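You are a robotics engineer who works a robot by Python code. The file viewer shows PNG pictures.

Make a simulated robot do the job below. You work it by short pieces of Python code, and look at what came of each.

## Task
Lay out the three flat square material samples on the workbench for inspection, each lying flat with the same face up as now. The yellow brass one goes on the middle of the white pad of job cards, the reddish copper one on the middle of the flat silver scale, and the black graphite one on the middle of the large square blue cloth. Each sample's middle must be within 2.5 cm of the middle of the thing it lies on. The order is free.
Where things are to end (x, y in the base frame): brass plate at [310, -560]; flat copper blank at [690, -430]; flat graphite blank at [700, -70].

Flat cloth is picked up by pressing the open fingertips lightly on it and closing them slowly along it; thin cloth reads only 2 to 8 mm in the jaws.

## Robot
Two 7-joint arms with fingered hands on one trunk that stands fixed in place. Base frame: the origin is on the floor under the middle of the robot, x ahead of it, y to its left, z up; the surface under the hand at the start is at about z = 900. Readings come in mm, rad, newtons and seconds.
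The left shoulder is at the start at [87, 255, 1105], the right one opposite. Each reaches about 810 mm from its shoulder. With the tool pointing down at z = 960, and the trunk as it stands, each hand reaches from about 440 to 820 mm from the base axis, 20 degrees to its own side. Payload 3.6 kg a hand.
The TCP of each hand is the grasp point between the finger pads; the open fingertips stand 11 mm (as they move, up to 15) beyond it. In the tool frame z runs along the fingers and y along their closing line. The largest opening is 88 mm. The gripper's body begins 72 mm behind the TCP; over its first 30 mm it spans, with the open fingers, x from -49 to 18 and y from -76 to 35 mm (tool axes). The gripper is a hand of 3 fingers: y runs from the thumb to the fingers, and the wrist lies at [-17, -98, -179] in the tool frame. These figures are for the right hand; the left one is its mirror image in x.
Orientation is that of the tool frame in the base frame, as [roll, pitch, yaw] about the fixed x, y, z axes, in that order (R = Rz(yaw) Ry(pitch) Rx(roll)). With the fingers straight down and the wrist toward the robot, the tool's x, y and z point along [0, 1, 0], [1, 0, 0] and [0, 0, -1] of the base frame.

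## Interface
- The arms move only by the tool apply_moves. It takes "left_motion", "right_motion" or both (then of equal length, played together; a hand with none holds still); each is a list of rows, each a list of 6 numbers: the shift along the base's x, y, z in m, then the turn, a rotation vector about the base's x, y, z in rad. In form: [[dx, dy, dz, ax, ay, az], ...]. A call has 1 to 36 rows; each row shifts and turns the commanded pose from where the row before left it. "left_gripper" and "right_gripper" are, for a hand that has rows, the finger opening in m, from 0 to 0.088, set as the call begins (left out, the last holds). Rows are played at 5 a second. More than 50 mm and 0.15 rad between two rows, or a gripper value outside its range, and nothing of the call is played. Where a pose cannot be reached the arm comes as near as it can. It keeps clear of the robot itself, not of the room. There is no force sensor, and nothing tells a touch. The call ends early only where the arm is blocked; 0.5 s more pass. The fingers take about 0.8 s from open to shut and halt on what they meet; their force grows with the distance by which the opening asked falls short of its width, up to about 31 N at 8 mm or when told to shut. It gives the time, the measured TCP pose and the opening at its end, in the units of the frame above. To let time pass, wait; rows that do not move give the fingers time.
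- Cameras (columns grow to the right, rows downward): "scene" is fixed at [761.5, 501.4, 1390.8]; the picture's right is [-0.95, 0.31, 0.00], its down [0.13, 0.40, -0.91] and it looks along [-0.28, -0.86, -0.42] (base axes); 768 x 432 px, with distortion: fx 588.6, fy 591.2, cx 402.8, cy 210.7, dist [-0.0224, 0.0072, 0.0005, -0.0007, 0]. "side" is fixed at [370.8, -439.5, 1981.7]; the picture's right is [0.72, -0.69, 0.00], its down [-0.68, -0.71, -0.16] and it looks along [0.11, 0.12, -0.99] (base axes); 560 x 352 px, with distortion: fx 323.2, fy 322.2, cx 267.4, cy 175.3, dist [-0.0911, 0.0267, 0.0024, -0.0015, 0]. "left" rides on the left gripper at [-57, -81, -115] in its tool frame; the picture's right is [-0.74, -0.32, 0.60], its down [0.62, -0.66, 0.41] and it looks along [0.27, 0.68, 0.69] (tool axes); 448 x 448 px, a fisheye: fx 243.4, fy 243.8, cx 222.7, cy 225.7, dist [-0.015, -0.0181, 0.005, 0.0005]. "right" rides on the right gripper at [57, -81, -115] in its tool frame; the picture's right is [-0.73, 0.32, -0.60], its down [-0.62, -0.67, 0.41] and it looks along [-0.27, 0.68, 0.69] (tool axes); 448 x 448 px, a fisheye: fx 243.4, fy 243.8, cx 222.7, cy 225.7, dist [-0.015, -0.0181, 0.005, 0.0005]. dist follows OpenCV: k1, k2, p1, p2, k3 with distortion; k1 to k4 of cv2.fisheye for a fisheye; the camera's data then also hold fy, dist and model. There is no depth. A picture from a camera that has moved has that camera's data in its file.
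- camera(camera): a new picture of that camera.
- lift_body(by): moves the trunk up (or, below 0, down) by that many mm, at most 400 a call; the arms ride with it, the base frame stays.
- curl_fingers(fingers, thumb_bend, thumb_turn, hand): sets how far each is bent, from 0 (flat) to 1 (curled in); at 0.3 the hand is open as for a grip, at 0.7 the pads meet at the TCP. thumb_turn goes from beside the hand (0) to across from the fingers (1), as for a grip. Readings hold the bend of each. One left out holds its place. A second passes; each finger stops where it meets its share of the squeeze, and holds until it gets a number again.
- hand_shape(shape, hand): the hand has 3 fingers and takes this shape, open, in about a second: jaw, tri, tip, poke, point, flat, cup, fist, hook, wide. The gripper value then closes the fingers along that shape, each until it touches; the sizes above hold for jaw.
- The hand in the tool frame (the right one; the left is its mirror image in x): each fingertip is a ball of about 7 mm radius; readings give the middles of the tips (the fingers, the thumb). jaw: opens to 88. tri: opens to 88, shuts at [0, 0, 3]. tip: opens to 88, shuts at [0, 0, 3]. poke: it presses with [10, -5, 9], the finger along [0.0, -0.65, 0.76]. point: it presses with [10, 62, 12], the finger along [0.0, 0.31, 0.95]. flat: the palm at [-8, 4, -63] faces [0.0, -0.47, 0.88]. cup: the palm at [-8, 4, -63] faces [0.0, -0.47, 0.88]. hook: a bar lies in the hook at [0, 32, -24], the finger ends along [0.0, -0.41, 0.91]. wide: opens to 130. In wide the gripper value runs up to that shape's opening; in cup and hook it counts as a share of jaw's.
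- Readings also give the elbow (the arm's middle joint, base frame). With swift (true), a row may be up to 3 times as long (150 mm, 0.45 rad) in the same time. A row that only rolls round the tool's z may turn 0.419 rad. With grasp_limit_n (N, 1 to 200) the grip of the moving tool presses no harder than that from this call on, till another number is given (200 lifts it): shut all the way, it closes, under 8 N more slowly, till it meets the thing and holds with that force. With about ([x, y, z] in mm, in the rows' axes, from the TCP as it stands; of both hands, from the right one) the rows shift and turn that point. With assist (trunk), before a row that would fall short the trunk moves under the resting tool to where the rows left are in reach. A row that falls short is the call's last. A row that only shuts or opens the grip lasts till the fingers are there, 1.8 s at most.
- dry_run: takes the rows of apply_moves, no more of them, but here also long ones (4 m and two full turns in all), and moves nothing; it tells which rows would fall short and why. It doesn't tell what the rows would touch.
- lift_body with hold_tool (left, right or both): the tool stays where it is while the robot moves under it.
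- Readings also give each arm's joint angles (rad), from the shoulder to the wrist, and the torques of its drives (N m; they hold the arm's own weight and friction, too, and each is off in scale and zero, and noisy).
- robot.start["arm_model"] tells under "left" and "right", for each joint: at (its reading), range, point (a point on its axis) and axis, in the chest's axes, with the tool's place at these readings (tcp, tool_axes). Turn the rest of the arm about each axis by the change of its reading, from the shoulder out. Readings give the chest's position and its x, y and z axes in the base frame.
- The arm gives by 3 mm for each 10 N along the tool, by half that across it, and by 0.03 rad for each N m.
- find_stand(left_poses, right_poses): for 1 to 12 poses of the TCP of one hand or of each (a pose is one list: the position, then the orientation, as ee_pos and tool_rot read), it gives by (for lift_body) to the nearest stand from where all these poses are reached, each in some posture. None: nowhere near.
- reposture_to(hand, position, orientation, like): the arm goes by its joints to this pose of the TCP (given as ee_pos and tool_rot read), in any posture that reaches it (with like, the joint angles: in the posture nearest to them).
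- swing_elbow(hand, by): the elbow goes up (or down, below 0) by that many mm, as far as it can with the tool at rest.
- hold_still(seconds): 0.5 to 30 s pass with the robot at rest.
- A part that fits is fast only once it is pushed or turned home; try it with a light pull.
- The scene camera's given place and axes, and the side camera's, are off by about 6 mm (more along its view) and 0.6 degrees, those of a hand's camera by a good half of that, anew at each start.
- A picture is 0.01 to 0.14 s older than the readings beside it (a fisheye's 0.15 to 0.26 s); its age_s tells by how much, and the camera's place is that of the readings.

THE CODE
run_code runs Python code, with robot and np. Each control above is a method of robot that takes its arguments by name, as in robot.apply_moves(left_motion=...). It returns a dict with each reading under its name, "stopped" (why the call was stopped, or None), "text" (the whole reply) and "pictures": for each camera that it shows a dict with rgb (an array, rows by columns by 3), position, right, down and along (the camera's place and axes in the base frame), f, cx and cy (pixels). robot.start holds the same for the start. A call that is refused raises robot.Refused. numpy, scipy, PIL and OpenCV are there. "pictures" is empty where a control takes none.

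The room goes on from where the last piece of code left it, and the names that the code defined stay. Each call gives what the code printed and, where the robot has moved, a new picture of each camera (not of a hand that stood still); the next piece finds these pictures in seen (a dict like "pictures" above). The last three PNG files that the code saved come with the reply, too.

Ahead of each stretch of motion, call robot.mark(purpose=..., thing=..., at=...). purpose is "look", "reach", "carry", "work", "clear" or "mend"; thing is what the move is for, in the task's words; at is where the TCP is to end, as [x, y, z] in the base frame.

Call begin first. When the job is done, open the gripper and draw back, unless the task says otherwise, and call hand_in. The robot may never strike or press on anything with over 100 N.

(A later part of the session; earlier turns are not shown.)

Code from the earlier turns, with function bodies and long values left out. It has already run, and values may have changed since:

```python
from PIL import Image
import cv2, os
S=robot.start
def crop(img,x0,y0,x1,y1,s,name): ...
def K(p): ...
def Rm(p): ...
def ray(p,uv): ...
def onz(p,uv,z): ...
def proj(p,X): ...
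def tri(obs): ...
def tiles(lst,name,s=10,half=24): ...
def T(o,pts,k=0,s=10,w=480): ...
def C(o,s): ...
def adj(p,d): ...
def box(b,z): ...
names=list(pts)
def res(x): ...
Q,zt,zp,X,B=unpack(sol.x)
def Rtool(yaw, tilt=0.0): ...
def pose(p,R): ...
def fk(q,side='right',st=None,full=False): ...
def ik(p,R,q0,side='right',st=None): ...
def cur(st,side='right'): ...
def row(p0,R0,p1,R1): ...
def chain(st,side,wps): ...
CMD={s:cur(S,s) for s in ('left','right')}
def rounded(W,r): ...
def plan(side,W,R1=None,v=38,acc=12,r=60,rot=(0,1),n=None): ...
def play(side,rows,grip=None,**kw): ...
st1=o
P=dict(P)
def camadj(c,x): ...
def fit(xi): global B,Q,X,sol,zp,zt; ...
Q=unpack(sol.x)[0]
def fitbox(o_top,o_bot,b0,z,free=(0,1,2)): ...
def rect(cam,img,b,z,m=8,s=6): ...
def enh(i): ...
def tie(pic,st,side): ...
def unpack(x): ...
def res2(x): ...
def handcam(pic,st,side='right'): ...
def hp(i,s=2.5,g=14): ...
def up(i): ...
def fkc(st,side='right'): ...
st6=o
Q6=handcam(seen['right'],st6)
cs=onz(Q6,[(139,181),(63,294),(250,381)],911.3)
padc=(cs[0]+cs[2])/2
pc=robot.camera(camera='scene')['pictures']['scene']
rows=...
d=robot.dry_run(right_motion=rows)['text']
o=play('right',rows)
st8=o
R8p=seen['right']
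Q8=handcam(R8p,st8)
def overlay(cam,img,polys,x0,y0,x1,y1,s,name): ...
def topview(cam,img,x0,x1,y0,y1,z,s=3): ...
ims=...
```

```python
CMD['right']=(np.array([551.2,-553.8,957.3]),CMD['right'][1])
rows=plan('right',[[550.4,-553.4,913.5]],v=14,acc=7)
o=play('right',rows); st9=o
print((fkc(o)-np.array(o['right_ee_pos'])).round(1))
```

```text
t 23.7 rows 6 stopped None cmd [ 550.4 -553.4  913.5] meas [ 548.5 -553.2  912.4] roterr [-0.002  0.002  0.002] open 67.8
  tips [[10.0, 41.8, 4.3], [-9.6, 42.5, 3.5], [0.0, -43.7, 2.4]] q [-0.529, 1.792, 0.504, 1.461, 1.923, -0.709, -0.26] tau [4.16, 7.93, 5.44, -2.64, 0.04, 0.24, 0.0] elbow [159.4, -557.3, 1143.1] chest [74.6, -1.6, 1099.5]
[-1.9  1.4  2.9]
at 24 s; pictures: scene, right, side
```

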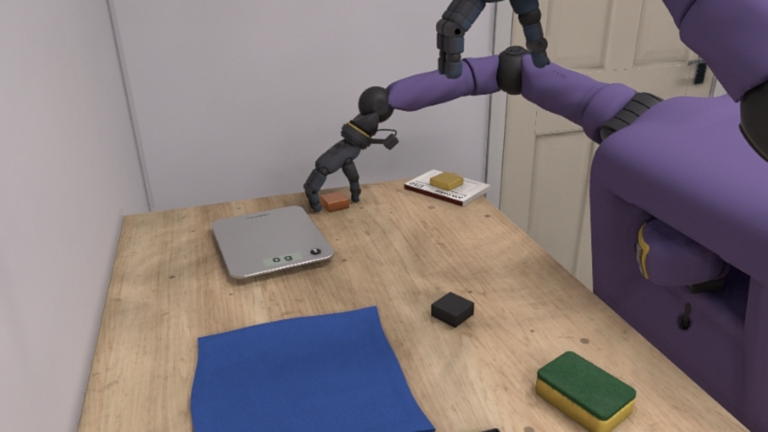

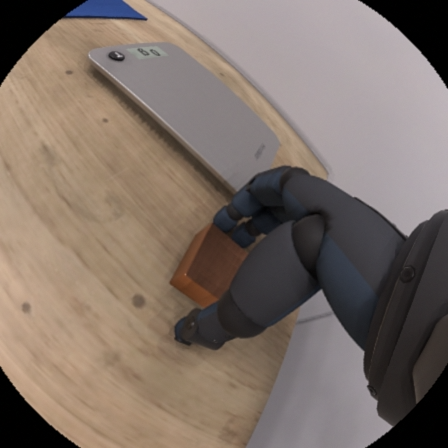

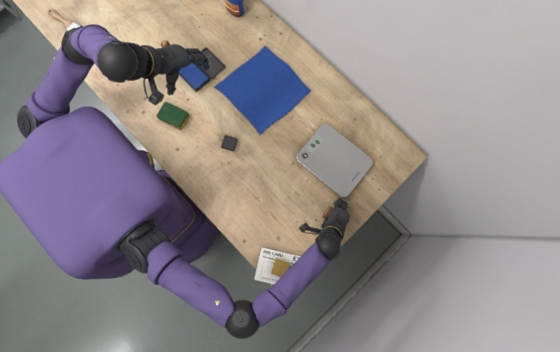

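```python
o=play('right',[[0]*6],0.0,grasp_limit_n=16); st10=o
assert 35<o['right_opening']<46
CMD['right']=(np.array([549.3,-553.3,913.0]),CMD['right'][1])
rows=plan('right',[[549.3,-553.3,975],[690.5,-429,975],[690.5,-429,947]],Rtool(.1,-.03),v=32,acc=9,r=42,rot=(.15,.85))
d=robot.dry_run(right_motion=rows+[[0,0,-.018,0,0,0]])['text']; print(len(rows),d); assert d.startswith('every')
robot.mark(purpose='carry',thing='flat copper blank',at=[690.5,-429,931])
o=play('right',rows); st11=o
print((fkc(o)-np.array(o['right_ee_pos'])).round(1))
pc=robot.camera(camera='scene')['pictures']['scene']; crop(pc['rgb'],205,170,345,290,8,'a.png')
```

```text
t 26.9 rows 1 stopped None cmd [ 550.4 -553.4  913.5] meas [ 548.  -553.8  912.4] roterr [-0.004  0.003  0.   ] open 37.3
  tips [[10.7, 26.6, 3.1], [-9.9, 25.7, 2.4], [-0.8, -28.6, 2.9]] q [-0.529, 1.796, 0.506, 1.457, 1.927, -0.716, -0.26] tau [3.91, 6.88, 5.08, -1.78, -0.16, 0.49, -0.01] elbow [162.3, -555.7, 1142.6] chest [74.3, -1.5, 1099.6]
12 every row is in reach
right fingertips at the last pose, as now bent (base frame): [[715.0, -417.0, 924.0], [717.0, -437.0, 925.0], [661.0, -432.0, 923.0]]
t 29.6 rows 12 stopped None cmd [ 690.5 -429.   947. ] meas [ 690.4 -430.   944.1] roterr [-0.002  0.001  0.001] open 37.0
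  tips [[10.6, 25.7, 4.0], [-9.7, 26.7, 4.0], [0.0, -27.5, 3.0]] q [-0.906, 2.361, 0.672, 1.136, 2.112, -0.588, 0.021] tau [10.25, 2.94, 5.36, -5.67, -0.11, 0.72, 0.05] elbow [301.8, -458.0, 1195.5] chest [71.6, -1.8, 1107.4]
[-2.7  0.9  3.5]
at 30 s; pictures: scene, right, side, a.png
```

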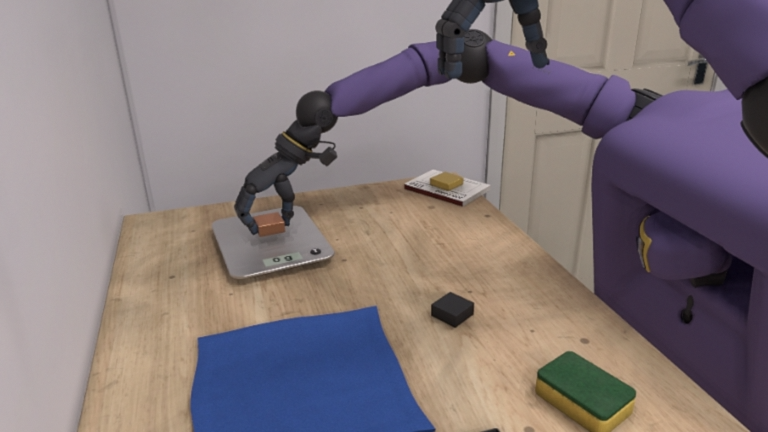

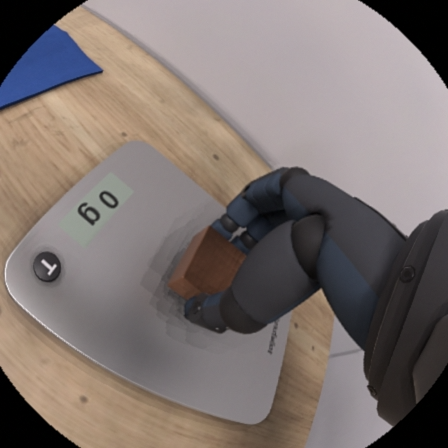

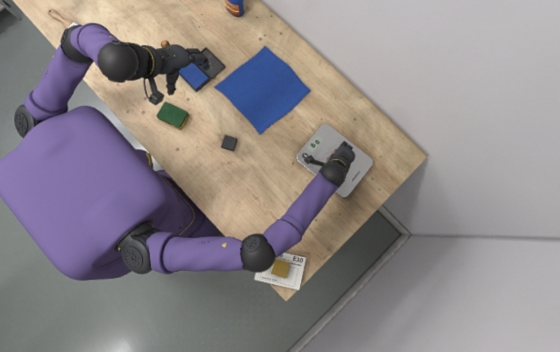

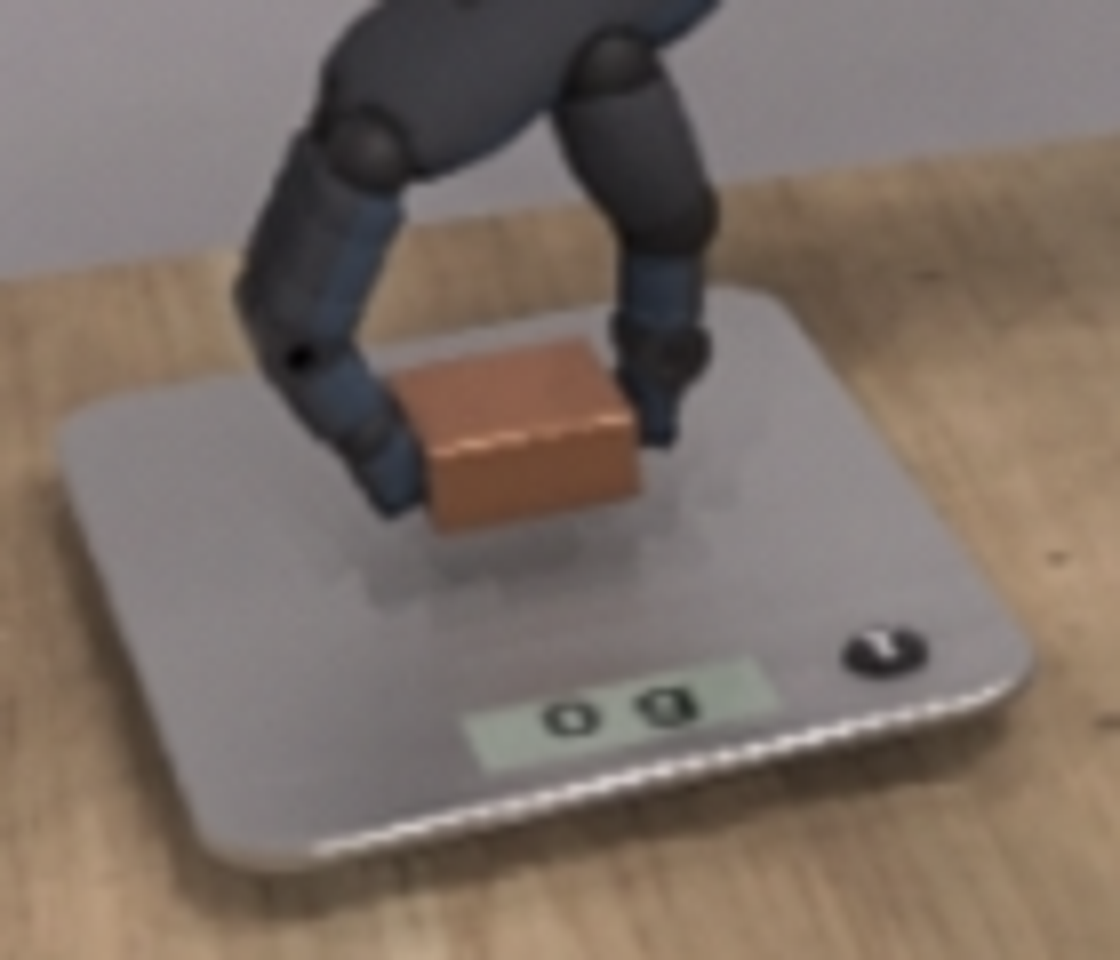

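```python
CMD['right']=(np.array([690.2,-429.8,944.7]),CMD['right'][1])
rows=plan('right',[[690.8,-429.2,930]],v=6,acc=4)
o=play('right',rows); st12=o
print((fkc(o)-np.array(o['right_ee_pos'])).round(1))
pc=robot.camera(camera='scene')['pictures']['scene']; crop(pc['rgb'],205,170,345,290,8,'a.png')
```

```text
t 30.9 rows 5 stopped None cmd [ 690.8 -429.2  930. ] meas [ 689.  -428.2  931.4] roterr [-0.001 -0.003  0.001] open 37.0
  tips [[10.6, 25.7, 4.0], [-9.7, 26.7, 4.0], [0.0, -27.5, 3.0]] q [-0.925, 2.36, 0.663, 1.152, 2.1, -0.555, 0.037] tau [9.81, 2.87, 4.9, -5.48, -0.13, 0.54, 0.12] elbow [305.2, -460.6, 1190.0] chest [71.4, -1.8, 1107.4]
[-3.   1.3  2.2]
at 31 s; pictures: scene, right, side, a.png
```

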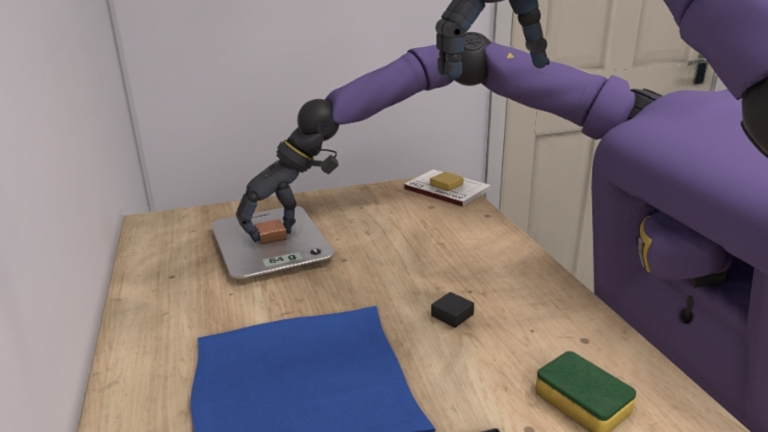

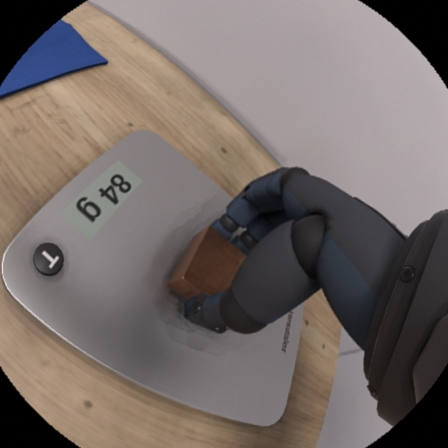

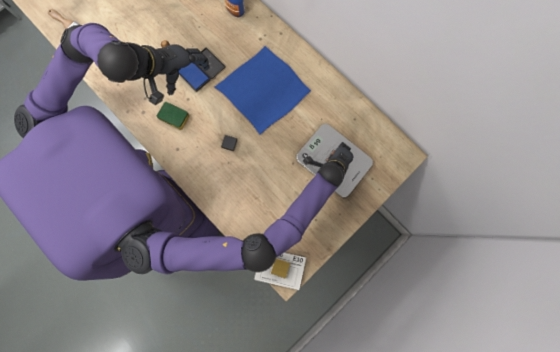

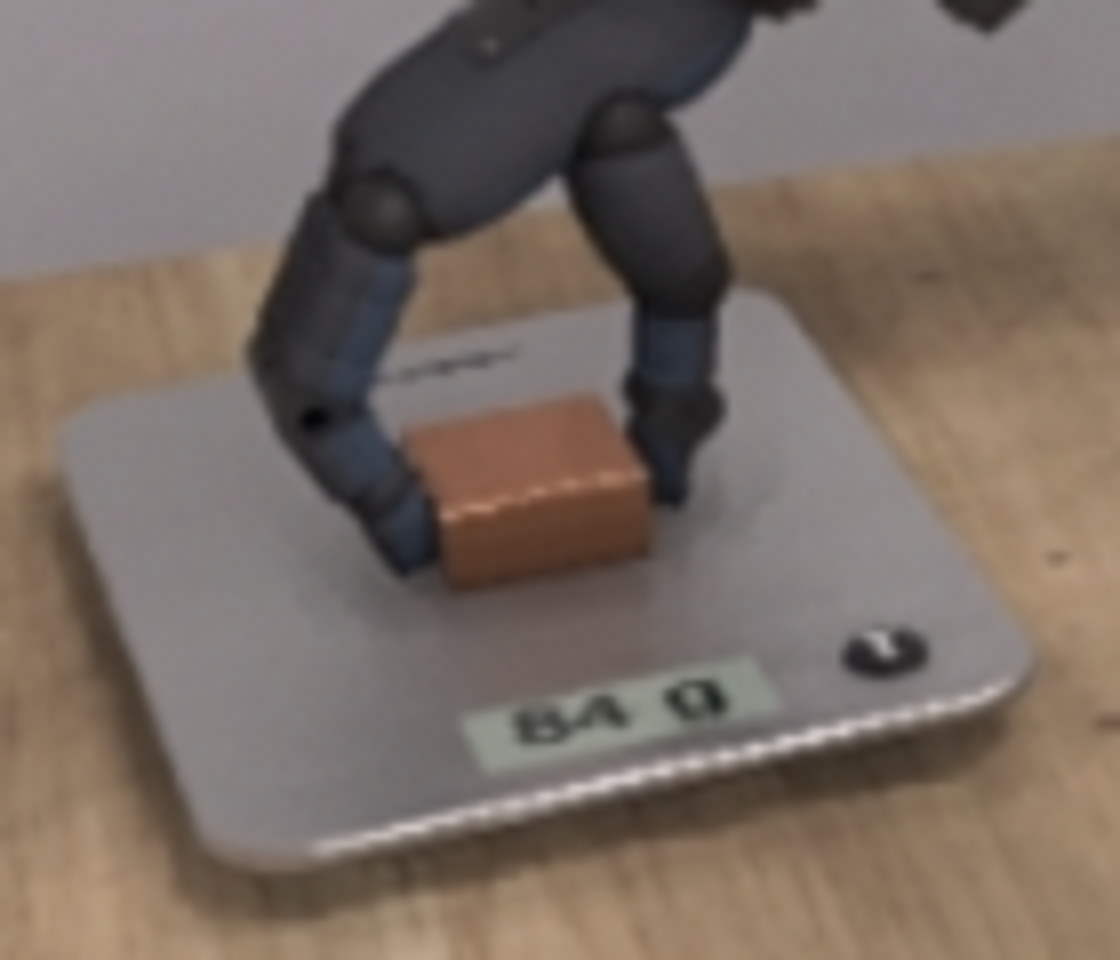

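```python
robot.mark(purpose='clear',thing='flat copper blank',at=[520,-460,1040])
o=play('right',[[0]*6],.068)
assert o['right_opening']>60
CMD['right']=(np.array([689.5,-428.7,931]),CMD['right'][1])
rows=plan('right',[[689.5,-428.7,1000],[520,-460,1040]],Rtool(0),v=38,acc=12,r=40,rot=(.3,1))
d=robot.dry_run(right_motion=rows)['text']; print(len(rows),d); assert d.startswith('every')
o=play('right',rows); st13=o
for y0,y1 in [(.516-np.pi/2,-.4),(.516-np.pi/2,0),(.516,0)]:
    print(y0,y1,chain(o,'left',[([474,-137.5,960],y0),([474,-137.5,913],y0),([474,-137.5,975],y0),([697,-69,975],y1),([697,-69,917],y1),([697,-69,1000],y1)]).split('\n')[0])
    q=np.array(o['left_joint angles'])
    for p_,y in [([474,-137.5,913],y0),([697,-69,917],y1)]:
        q,e=ik(np.array(p_),Rtool(y),q,'left',o); print('  ',q.round(2),round(e,1),fk(q,'left',o,True)[2][3].round())
```

```text
t 32.2 rows 1 stopped None cmd [ 690.8 -429.2  930. ] meas [ 689.9 -428.8  930.8] roterr [-0.003  0.    -0.002] open 69.8
  tips [[9.0, 40.7, 3.5], [-10.7, 41.2, 4.3], [0.1, -43.2, 3.5]] q [-0.929, 2.36, 0.665, 1.148, 2.101, -0.555, 0.035] tau [8.82, 3.34, 4.55, -4.73, -0.12, 0.43, 0.05] elbow [305.2, -460.6, 1190.0] chest [71.2, -1.6, 1107.4]
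10 every row is in reach
right fingertips at the last pose, as now bent (base frame): [[562.0, -450.0, 1035.0], [562.0, -470.0, 1035.0], [478.0, -460.0, 1036.0]]
t 34.7 rows 10 stopped None cmd [ 520. -460. 1040.] meas [ 521.  -460.4 1037.8] roterr [-0.002  0.002  0.002] open 69.3
  tips [[9.0, 40.7, 3.5], [-10.7, 41.2, 4.3], [0.3, -41.8, 2.5]] q [0.031, 2.016, 0.175, 1.82, 1.761, -0.866, 0.396] tau [4.54, 7.73, 5.25, -3.68, -0.42, 0.3, 0.0] elbow [135.5, -534.8, 1232.6] chest [71.8, -1.0, 1103.5]
-1.0547963267948965 -0.4 every row is in reach
   [ 1.57  0.04 -1.4   1.59  1.09 -1.16  0.5 ] 0.0 [ 397.  239. 1049.]
   [ 1.67 -0.2  -1.36  0.59  1.08 -1.04  0.44] 0.0 [ 388.  166. 1084.]
-1.0547963267948965 0 every row is in reach
   [ 1.57  0.04 -1.4   1.59  1.09 -1.16  0.5 ] 0.0 [ 397.  239. 1049.]
   [ 1.71 -0.31 -1.45  0.49  0.95 -1.16  0.89] 0.0 [ 376.  132. 1092.]
0.516 0 every row is in reach
   [ 1.69 -0.36 -1.55  1.27  0.94 -1.93  2.03] 0.0 [ 369.  118. 1086.]
   [ 1.72 -0.31 -1.49  0.49  0.99 -1.15  0.9 ] 0.0 [ 376.  133. 1094.]
at 35 s; pictures: scene, right, side
```

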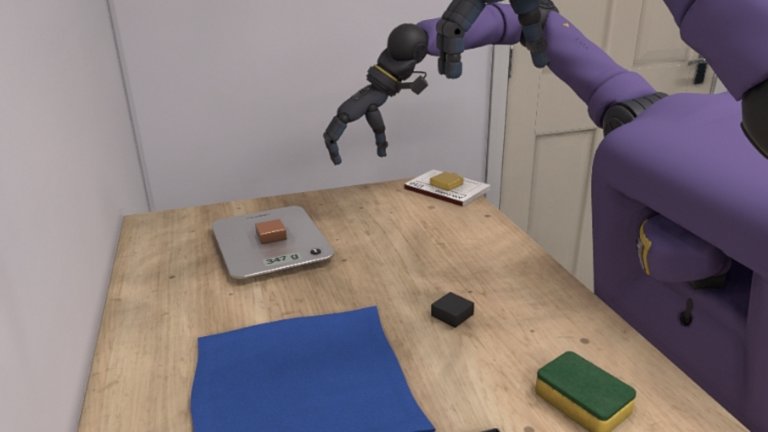

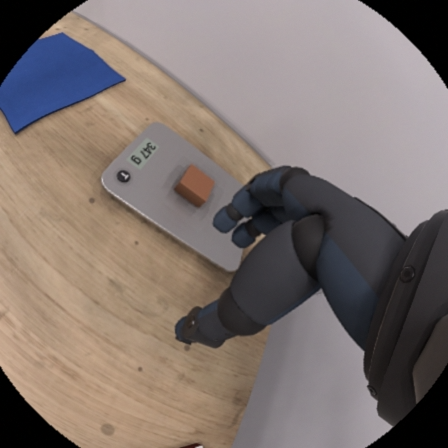

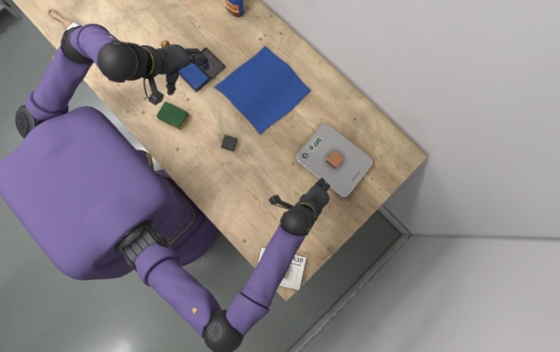

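```python
print('stamp knob',tri([(Q['left'],np.array([192,358.])),(Q['side'],np.array([165,44.]))]))
print('box',onz(Q['left'],[(100,345),(122,390),(85,381),(153,438),(109,434)],920))
crop(P['left']['rgb'],50,290,290,448,5,'a.png'); crop(seen['side']['rgb'],20,0,260,140,5,'b.png')
```

```text
stamp knob (array([553.097, 280.3  , 950.801]), [array([-0.3,  0.4]), array([0.3, 0.1])])
box [[ 784.293  803.696  920.   ]
 [ 560.168  679.155  920.   ]
 [ 663.646 1021.784  920.   ]
 [ 367.753  567.871  920.   ]
 [ 393.095  872.244  920.   ]]
at 35 s; pictures: a.png, b.png
```

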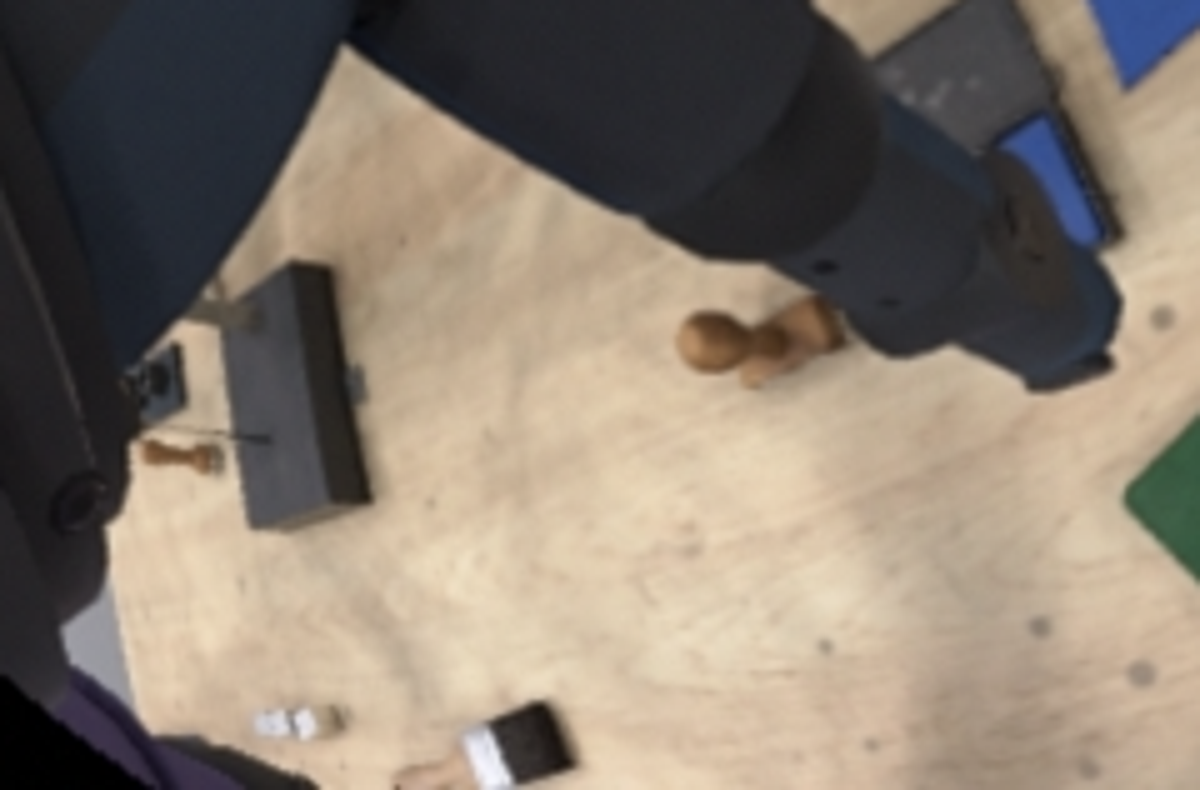

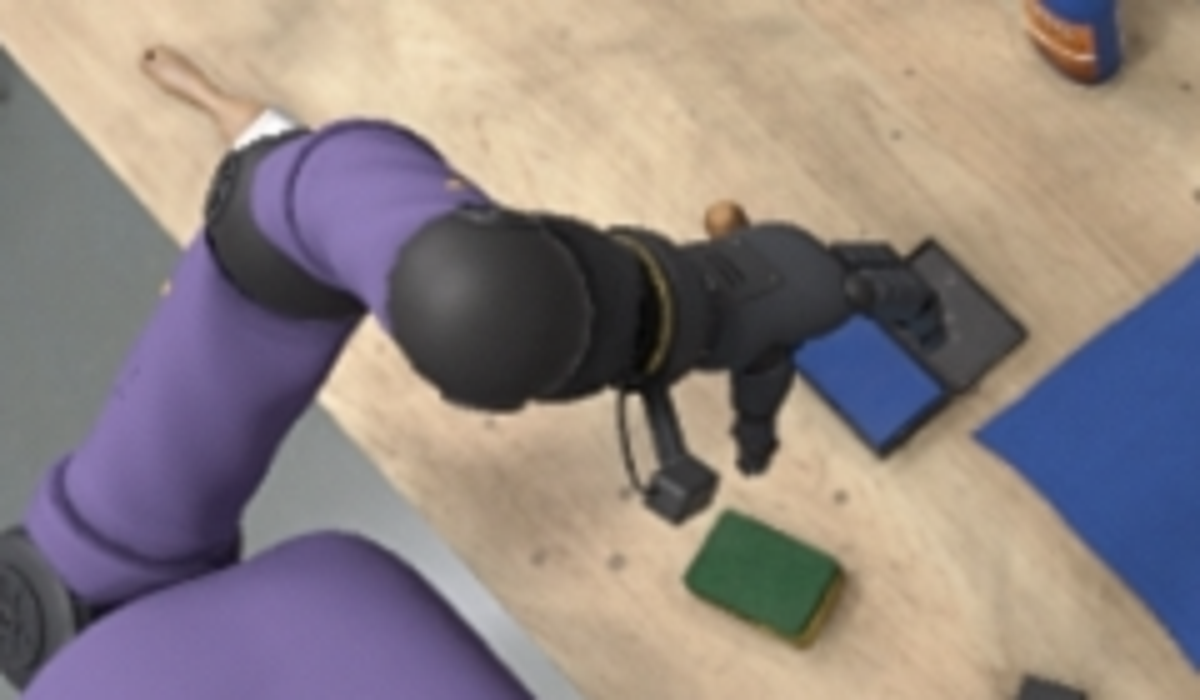

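```python
CMD['left']=cur(st13,'left')
yg=.516-np.pi/2
rows=plan('left',[[473.7,-137.5,1010],[473.7,-137.5,957]],Rtool(yg,-.03),v=38,acc=12,r=60,rot=(0,.9))
d=robot.dry_run(left_motion=rows)['text']; print(len(rows),d); assert d.startswith('every')
robot.mark(purpose='reach',thing='flat graphite blank',at=[473.7,-137.5,913.5])
o=play('left',rows,.068); st14=o
print([(fkc(l,'left')-np.array(l['left_ee_pos'])).round(1) for l in (S,st1,st13,st14)])
```

```text
13 every row is in reach
left fingertips at the last pose, as now bent (base frame): [[488.0, -185.0, 956.0], [506.0, -175.0, 956.0], [447.0, -92.0, 955.0]]
t 38.3 rows 13 stopped None cmd [ 473.7 -137.5  957. ] meas [ 470.3 -136.5  957.8] roterr [ 0.    -0.006  0.002] open 68.5
  tips [[-10.6, 41.4, 4.4], [10.2, 41.7, 4.3], [-0.4, -41.7, 3.1]] q [1.754, 0.075, -1.48, 1.642, 1.223, -1.079, 0.586] tau [13.74, 0.82, 5.93, 0.21, -0.18, 0.37, -0.02] elbow [404.3, 249.1, 1108.6] chest [70.5, -1.8, 1107.5]
[array([-3.7,  2.5,  1.5]), array([-3.7,  2.5,  2.4]), array([-4.4,  3.1,  0.4]), array([-2.7,  0.7,  3.2])]
at 38 s; pictures: scene, left, side
```

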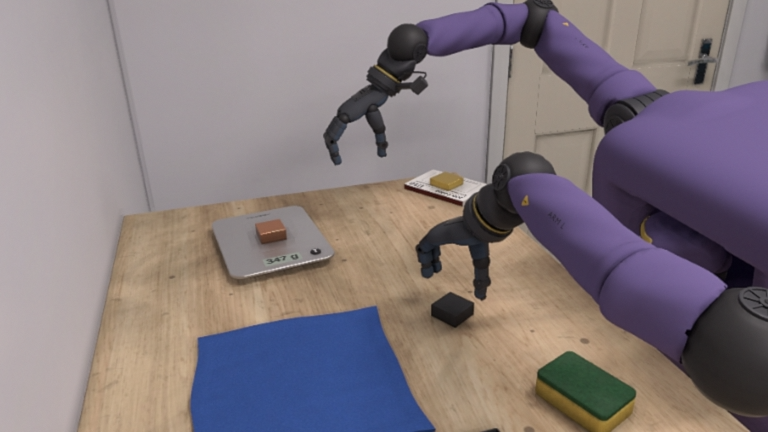

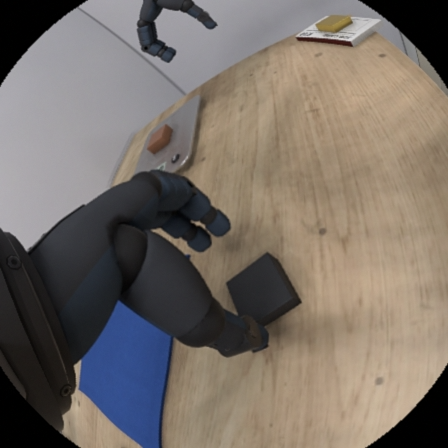

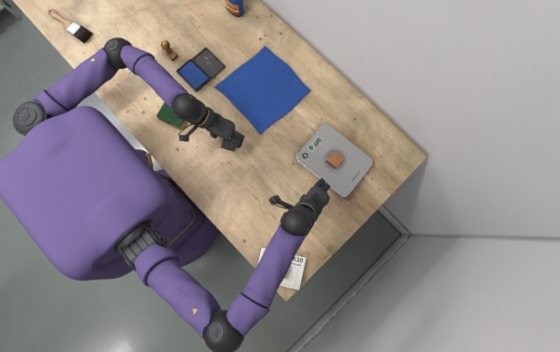

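```python
L14=seen['left']; Q14=handcam(L14,st14,'left')
overlay(Q14,np.clip(L14['rgb']*1.5,0,255).astype(np.uint8),list(box(B[2],zt))+[X[names.index('E')]],200,210,340,350,7,'a.png')
im=topview(Q['side'],seen['side']['rgb'],550,850,-220,90,903,2)
m=(im[...,2].astype(int)-im[...,0]>40).astype(np.uint8); n,lab,stt,cen=cv2.connectedComponentsWithStats(m); k=1+np.argmax(stt[1:,4])
print('cloth centroid',850-cen[k][1]/2,90-cen[k][0]/2)
pm,Rm_=cur(st14,'left'); tl=[pm+Rm_@np.array(t) for t in st14['left_fingertips']]
overlay(Q['scene'],seen['scene']['rgb'],[np.array(tl)]+list(box(B[2],zt)),405,235,505,335,9,'b.png')
```

```text
cloth centroid 700.5914452815226 -70.87447634727442
at 38 s; pictures: a.png, b.png
```

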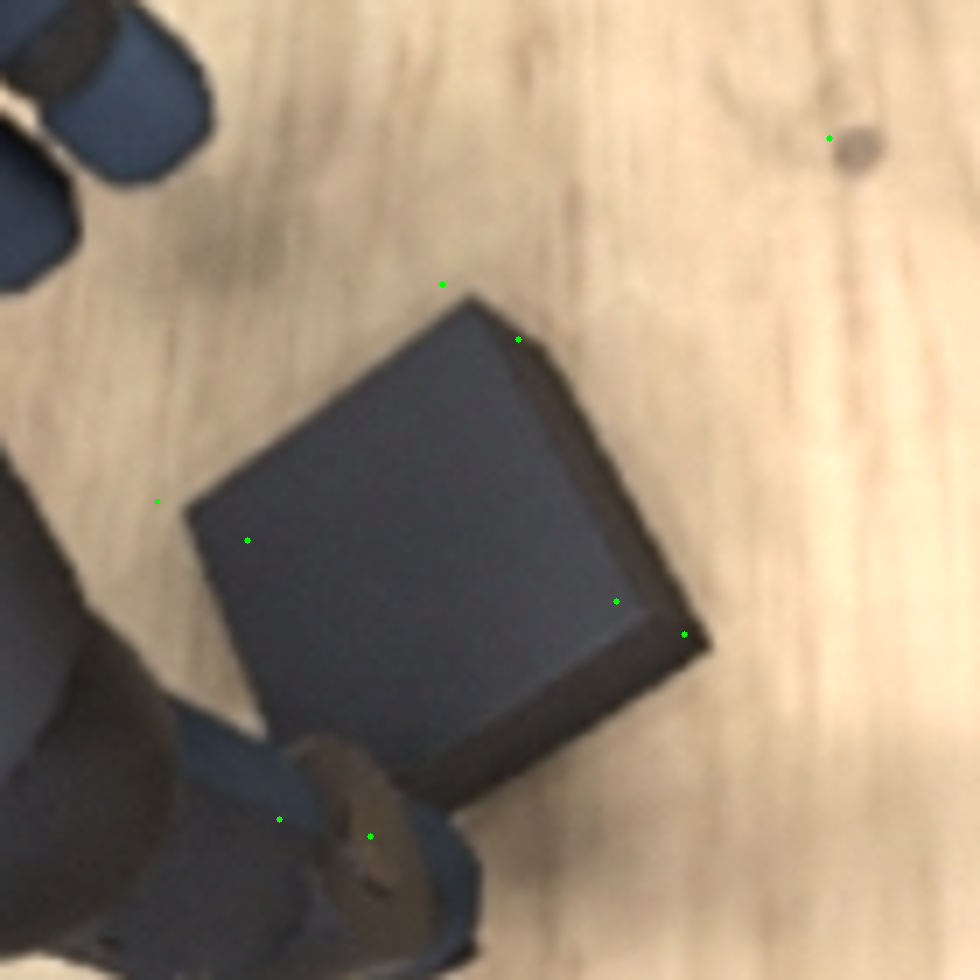

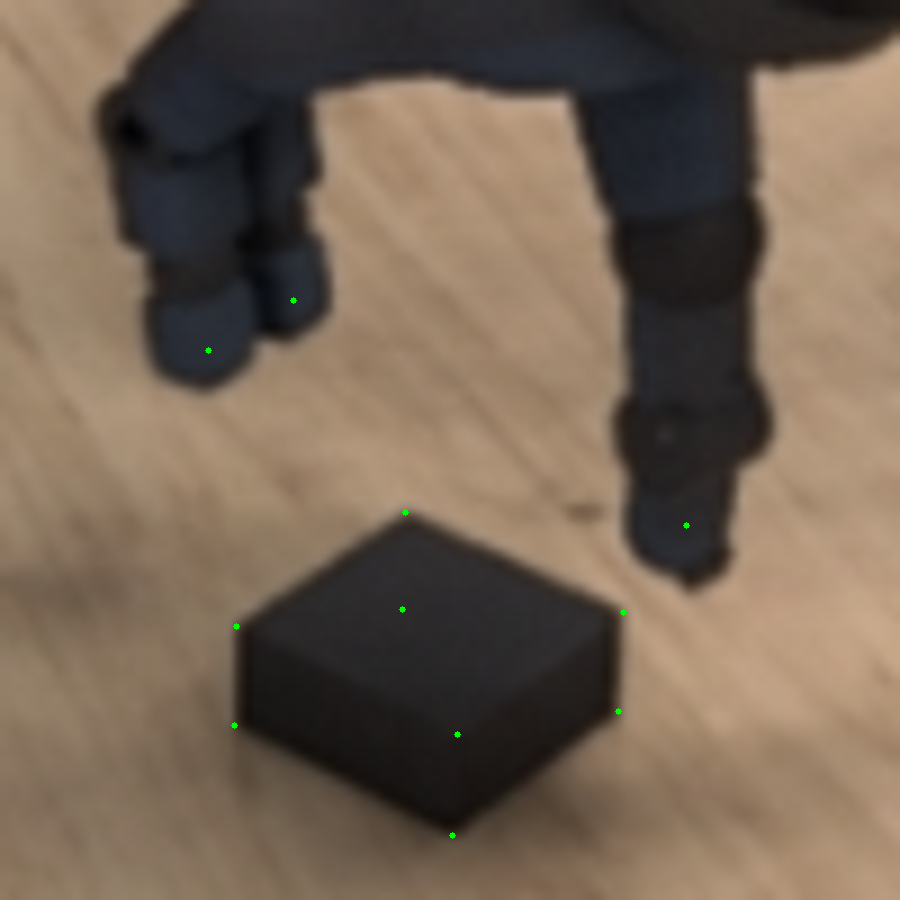

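```python
CMD['left']=(np.array([472.2,-137,958.7]),CMD['left'][1])
rows=plan('left',[[473.5,-137.5,913.5]],v=14,acc=7)
o=play('left',rows); st15=o
print((fkc(o,'left')-np.array(o['left_ee_pos'])).round(1))
pc=robot.camera(camera='scene')['pictures']['scene']; crop(pc['rgb'],405,245,505,345,9,'a.png')
```

```text
t 40.1 rows 6 stopped None cmd [ 473.5 -137.5  913.5] meas [ 471.7 -137.   913.7] roterr [ 0.    -0.006  0.002] open 68.5
  tips [[-10.6, 41.4, 4.4], [10.2, 41.7, 4.3], [-0.4, -41.7, 3.1]] q [1.67, 0.08, -1.532, 1.644, 1.131, -1.026, 0.602] tau [13.22, 0.26, 5.82, 0.56, -0.25, 0.39, 0.01] elbow [398.4, 251.6, 1081.9] chest [70.6, -1.8, 1107.4]
[-3.4  1.5  1.8]
at 40 s; pictures: scene, left, side, a.png
```

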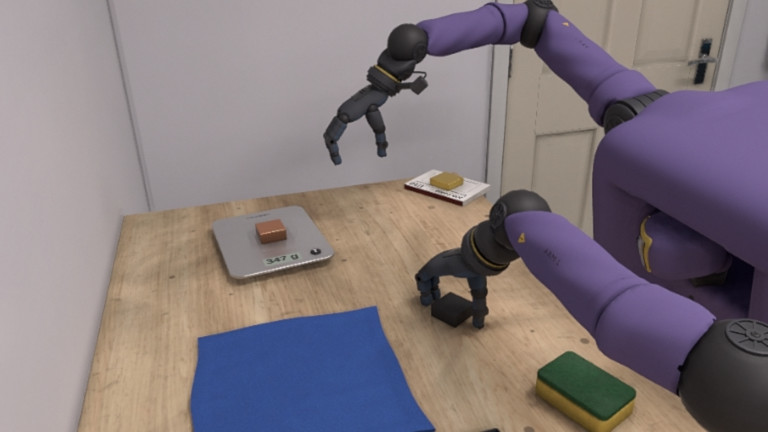

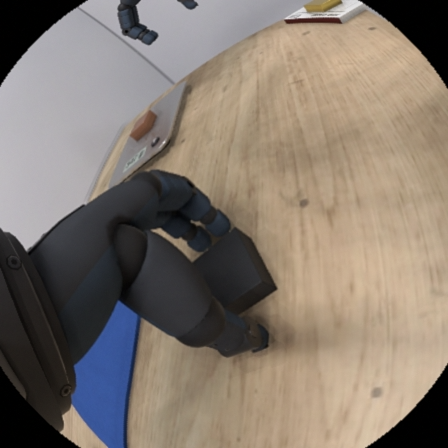

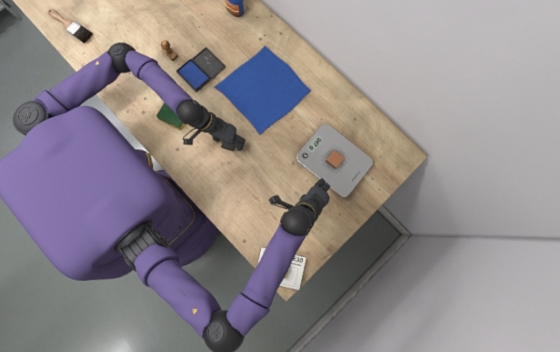

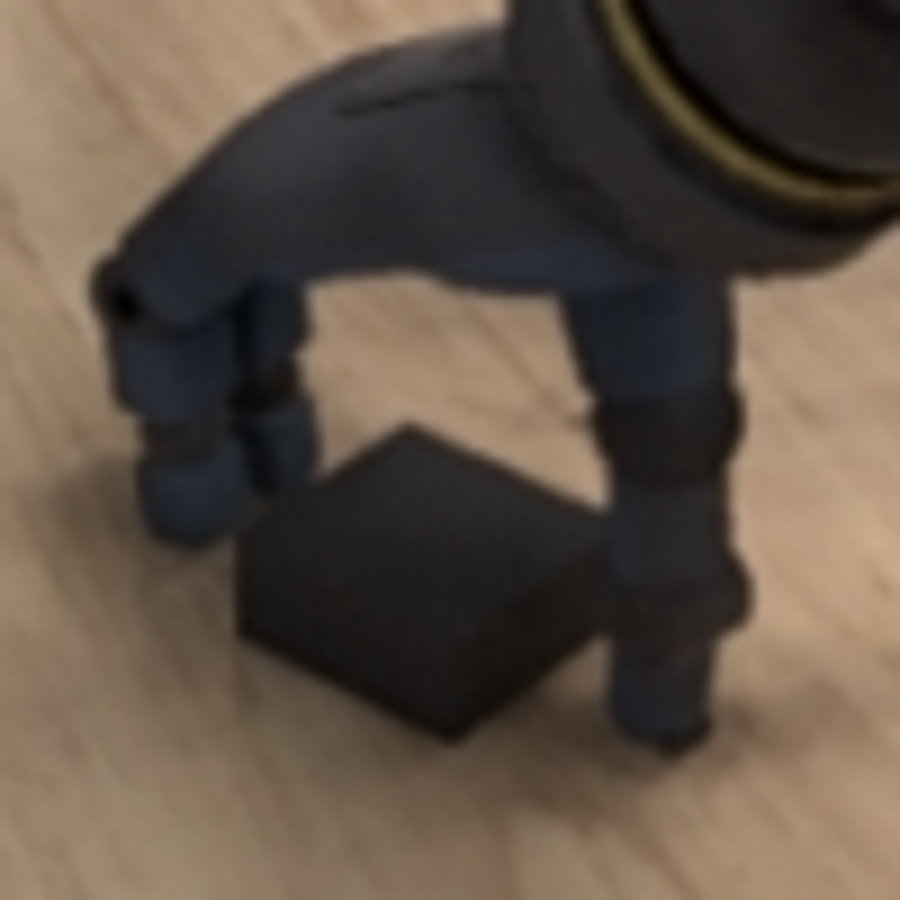

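```python
o=play('left',[[0]*6],0.0,grasp_limit_n=12); st16=o
assert 35<o['left_opening']<46
CMD['left']=(np.array([472.5,-137.2,913.7]),CMD['left'][1])
rows=plan('left',[[472.5,-137.2,968],[698.5,-70,968],[698.5,-70,934]],Rtool(-.35,-.03),v=34,acc=9,r=42,rot=(.12,.85))
d=robot.dry_run(left_motion=rows+[[0,0,-.018,0,0,0]])['text']; print(len(rows),d); assert d.startswith('every')
robot.mark(purpose='carry',thing='flat graphite blank',at=[698.5,-70,918])
o=play('left',rows); st17=o
print((fkc(o,'left')-np.array(o['left_ee_pos'])).round(1))
pc=robot.camera(camera='scene')['pictures']['scene']; crop(pc['rgb'],230,290,370,420,7,'a.png')
```

```text
t 42.0 rows 1 stopped None cmd [ 473.5 -137.5  913.5] meas [ 471.7 -137.1  913.5] roterr [ 0.004 -0.001  0.   ] open 37.5
  tips [[-10.5, 25.8, 3.9], [9.8, 25.8, 3.5], [0.2, -29.0, 3.4]] q [1.67, 0.08, -1.532, 1.644, 1.131, -1.026, 0.602] tau [14.02, -0.27, 6.13, 0.51, -0.2, 0.4, -0.02] elbow [398.4, 251.6, 1081.9] chest [70.6, -1.9, 1107.4]
13 every row is in reach
left fingertips at the last pose, as now bent (base frame): [[720.0, -87.0, 911.0], [727.0, -69.0, 911.0], [672.0, -59.0, 911.0]]
t 45.6 rows 13 stopped None cmd [698.5 -70.  934. ] meas [698.8 -68.3 933.4] roterr [-0.001 -0.002 -0.005] open 36.9
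  tips [[-9.4, 24.3, 4.3], [9.8, 25.8, 3.5], [0.2, -29.0, 3.4]] q [1.728, -0.14, -1.494, 0.714, 1.136, -1.019, 0.595] tau [17.51, 0.63, 3.54, 0.47, -0.3, 0.44, 0.02] elbow [393.5, 181.0, 1101.4] chest [71.6, -2.4, 1108.3]
[-2.2  0.6  3.2]
at 46 s; pictures: scene, left, side, a.png
```

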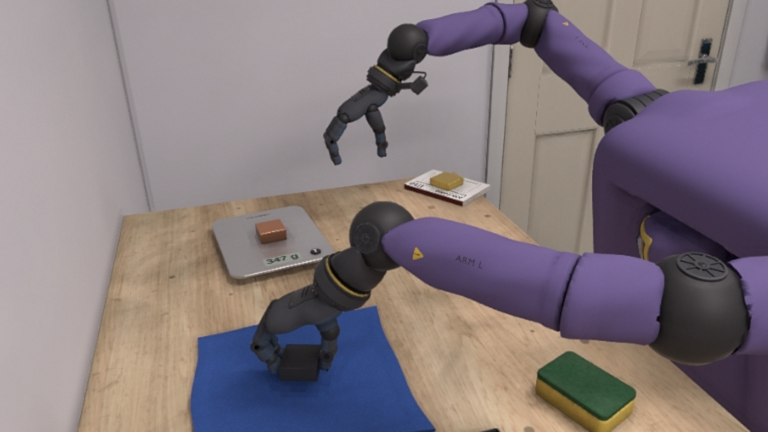

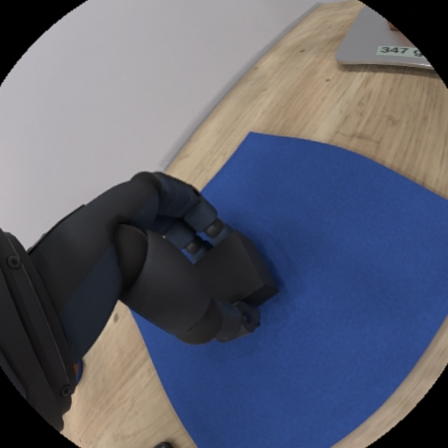

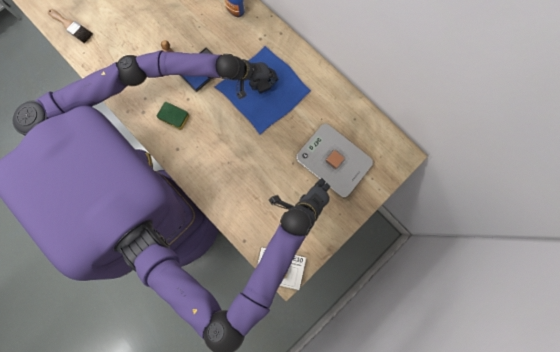

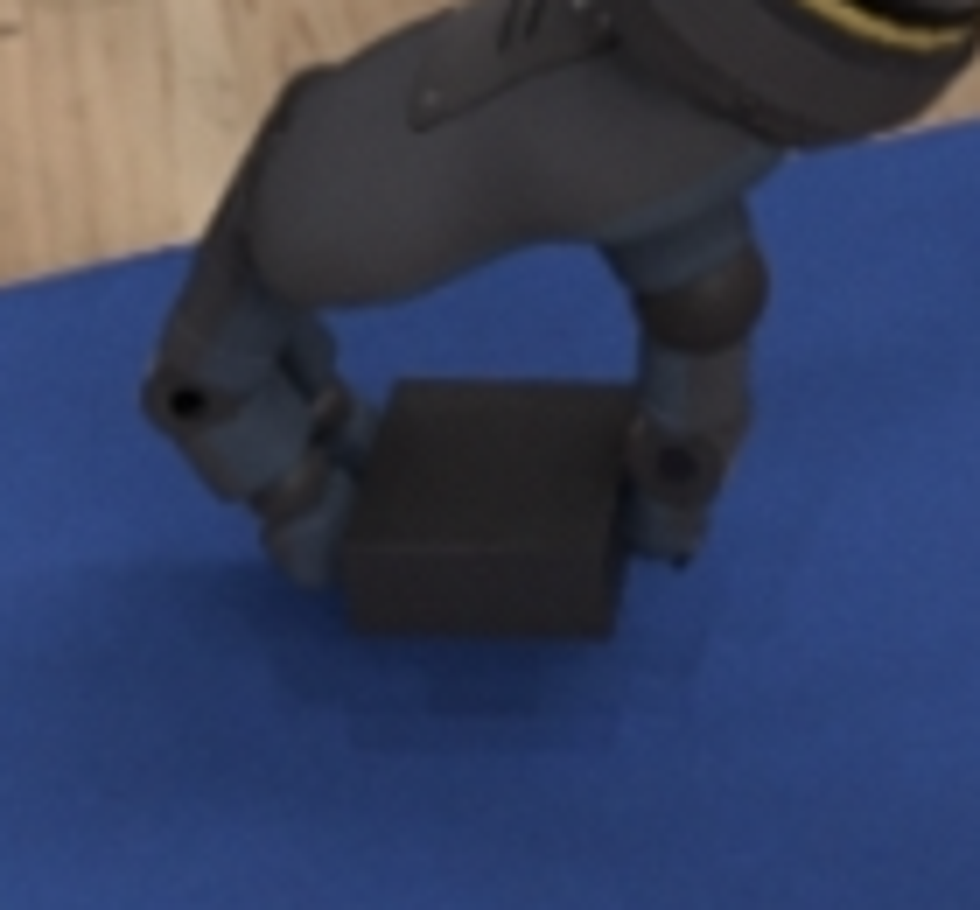

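```python
CMD['left']=(np.array([699,-69,934.0]),CMD['left'][1])
rows=plan('left',[[699,-70,917.5]],v=7,acc=4)
o=play('left',rows); st18=o
print((fkc(o,'left')-np.array(o['left_ee_pos'])).round(1))
pc=robot.camera(camera='scene')['pictures']['scene']; crop(np.clip(pc['rgb']*1.6,0,255).astype(np.uint8),230,290,370,420,7,'a.png')
```

```text
t 46.9 rows 5 stopped None cmd [699.  -70.  917.5] meas [699.4 -70.5 916.7] roterr [-0.002 -0.004 -0.004] open 37.1
  tips [[-9.4, 24.3, 4.3], [10.8, 25.4, 4.2], [0.2, -29.0, 3.4]] q [1.698, -0.148, -1.499, 0.698, 1.117, -0.995, 0.599] tau [15.55, 0.03, 2.93, 0.53, -0.14, 0.25, -0.03] elbow [389.9, 181.1, 1093.1] chest [71.4, -2.4, 1108.4]
[-2.3  2.   3.2]
at 47 s; pictures: scene, left, side, a.png
```

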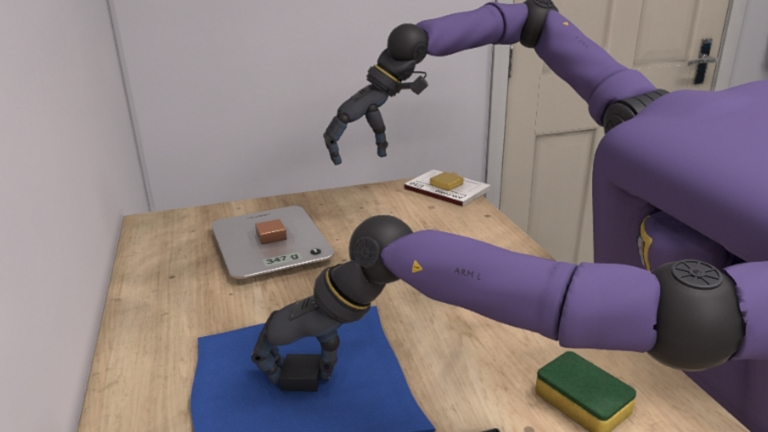

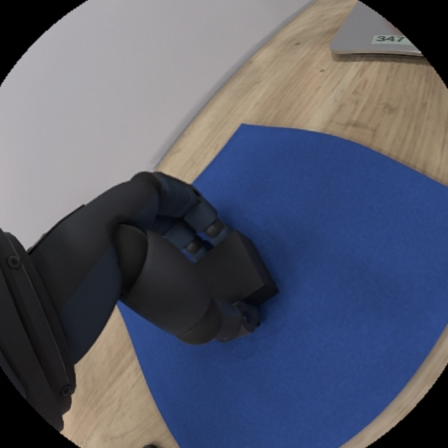

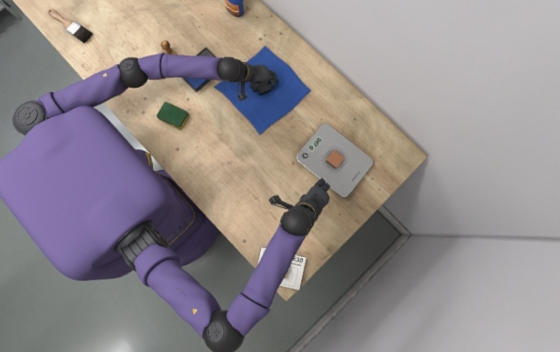

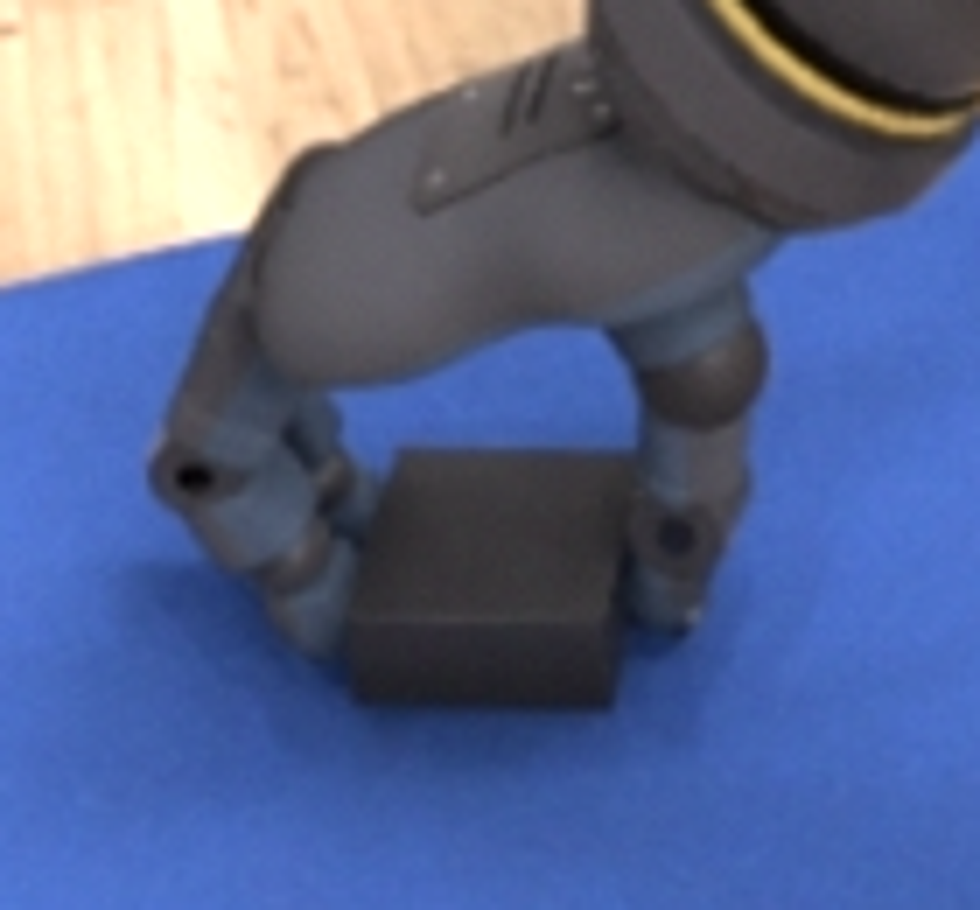

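```python
robot.mark(purpose='clear',thing='flat graphite blank',at=[540,40,1050])
o=play('left',[[0]*6],.064)
assert o['left_opening']>56
CMD['left']=(np.array([699.2,-70.3,917]),CMD['left'][1])
rows=plan('left',[[699.2,-70.3,990],[540,40,1050]],None,v=38,acc=12,r=40)
d=robot.dry_run(left_motion=rows)['text']; print(len(rows),d); assert d.startswith('every')
o=play('left',rows); st19=o
```

```text
t 47.9 rows 1 stopped None cmd [699.  -70.  917.5] meas [699.4 -70.  915.9] roterr [-0.    -0.004 -0.004] open 66.0
  tips [[-9.8, 39.9, 4.2], [9.4, 40.0, 4.0], [0.6, -39.8, 3.2]] q [1.698, -0.148, -1.499, 0.698, 1.117, -0.995, 0.599] tau [16.6, 0.31, 3.19, 0.36, -0.2, 0.41, -0.06] elbow [389.9, 181.1, 1093.1] chest [71.5, -2.4, 1108.3]
11 every row is in reach
left fingertips at the last pose, as now bent (base frame): [[574.0, 17.0, 1046.0], [581.0, 36.0, 1046.0], [503.0, 54.0, 1045.0]]
t 50.6 rows 11 stopped None cmd [ 540.   40. 1050.] meas [ 540.    41.2 1049.2] roterr [-0.    -0.006 -0.002] open 66.3
  tips [[-9.8, 39.9, 4.2], [9.4, 40.0, 4.0], [-0.5, -41.6, 3.0]] q [1.96, 0.464, -1.421, 1.845, 1.229, -1.408, 1.059] tau [13.24, -0.24, 5.49, -1.31, -0.33, 0.26, -0.08] elbow [369.1, 368.6, 1169.7] chest [71.5, -1.1, 1105.8]
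at 51 s; pictures: scene, left, side
```

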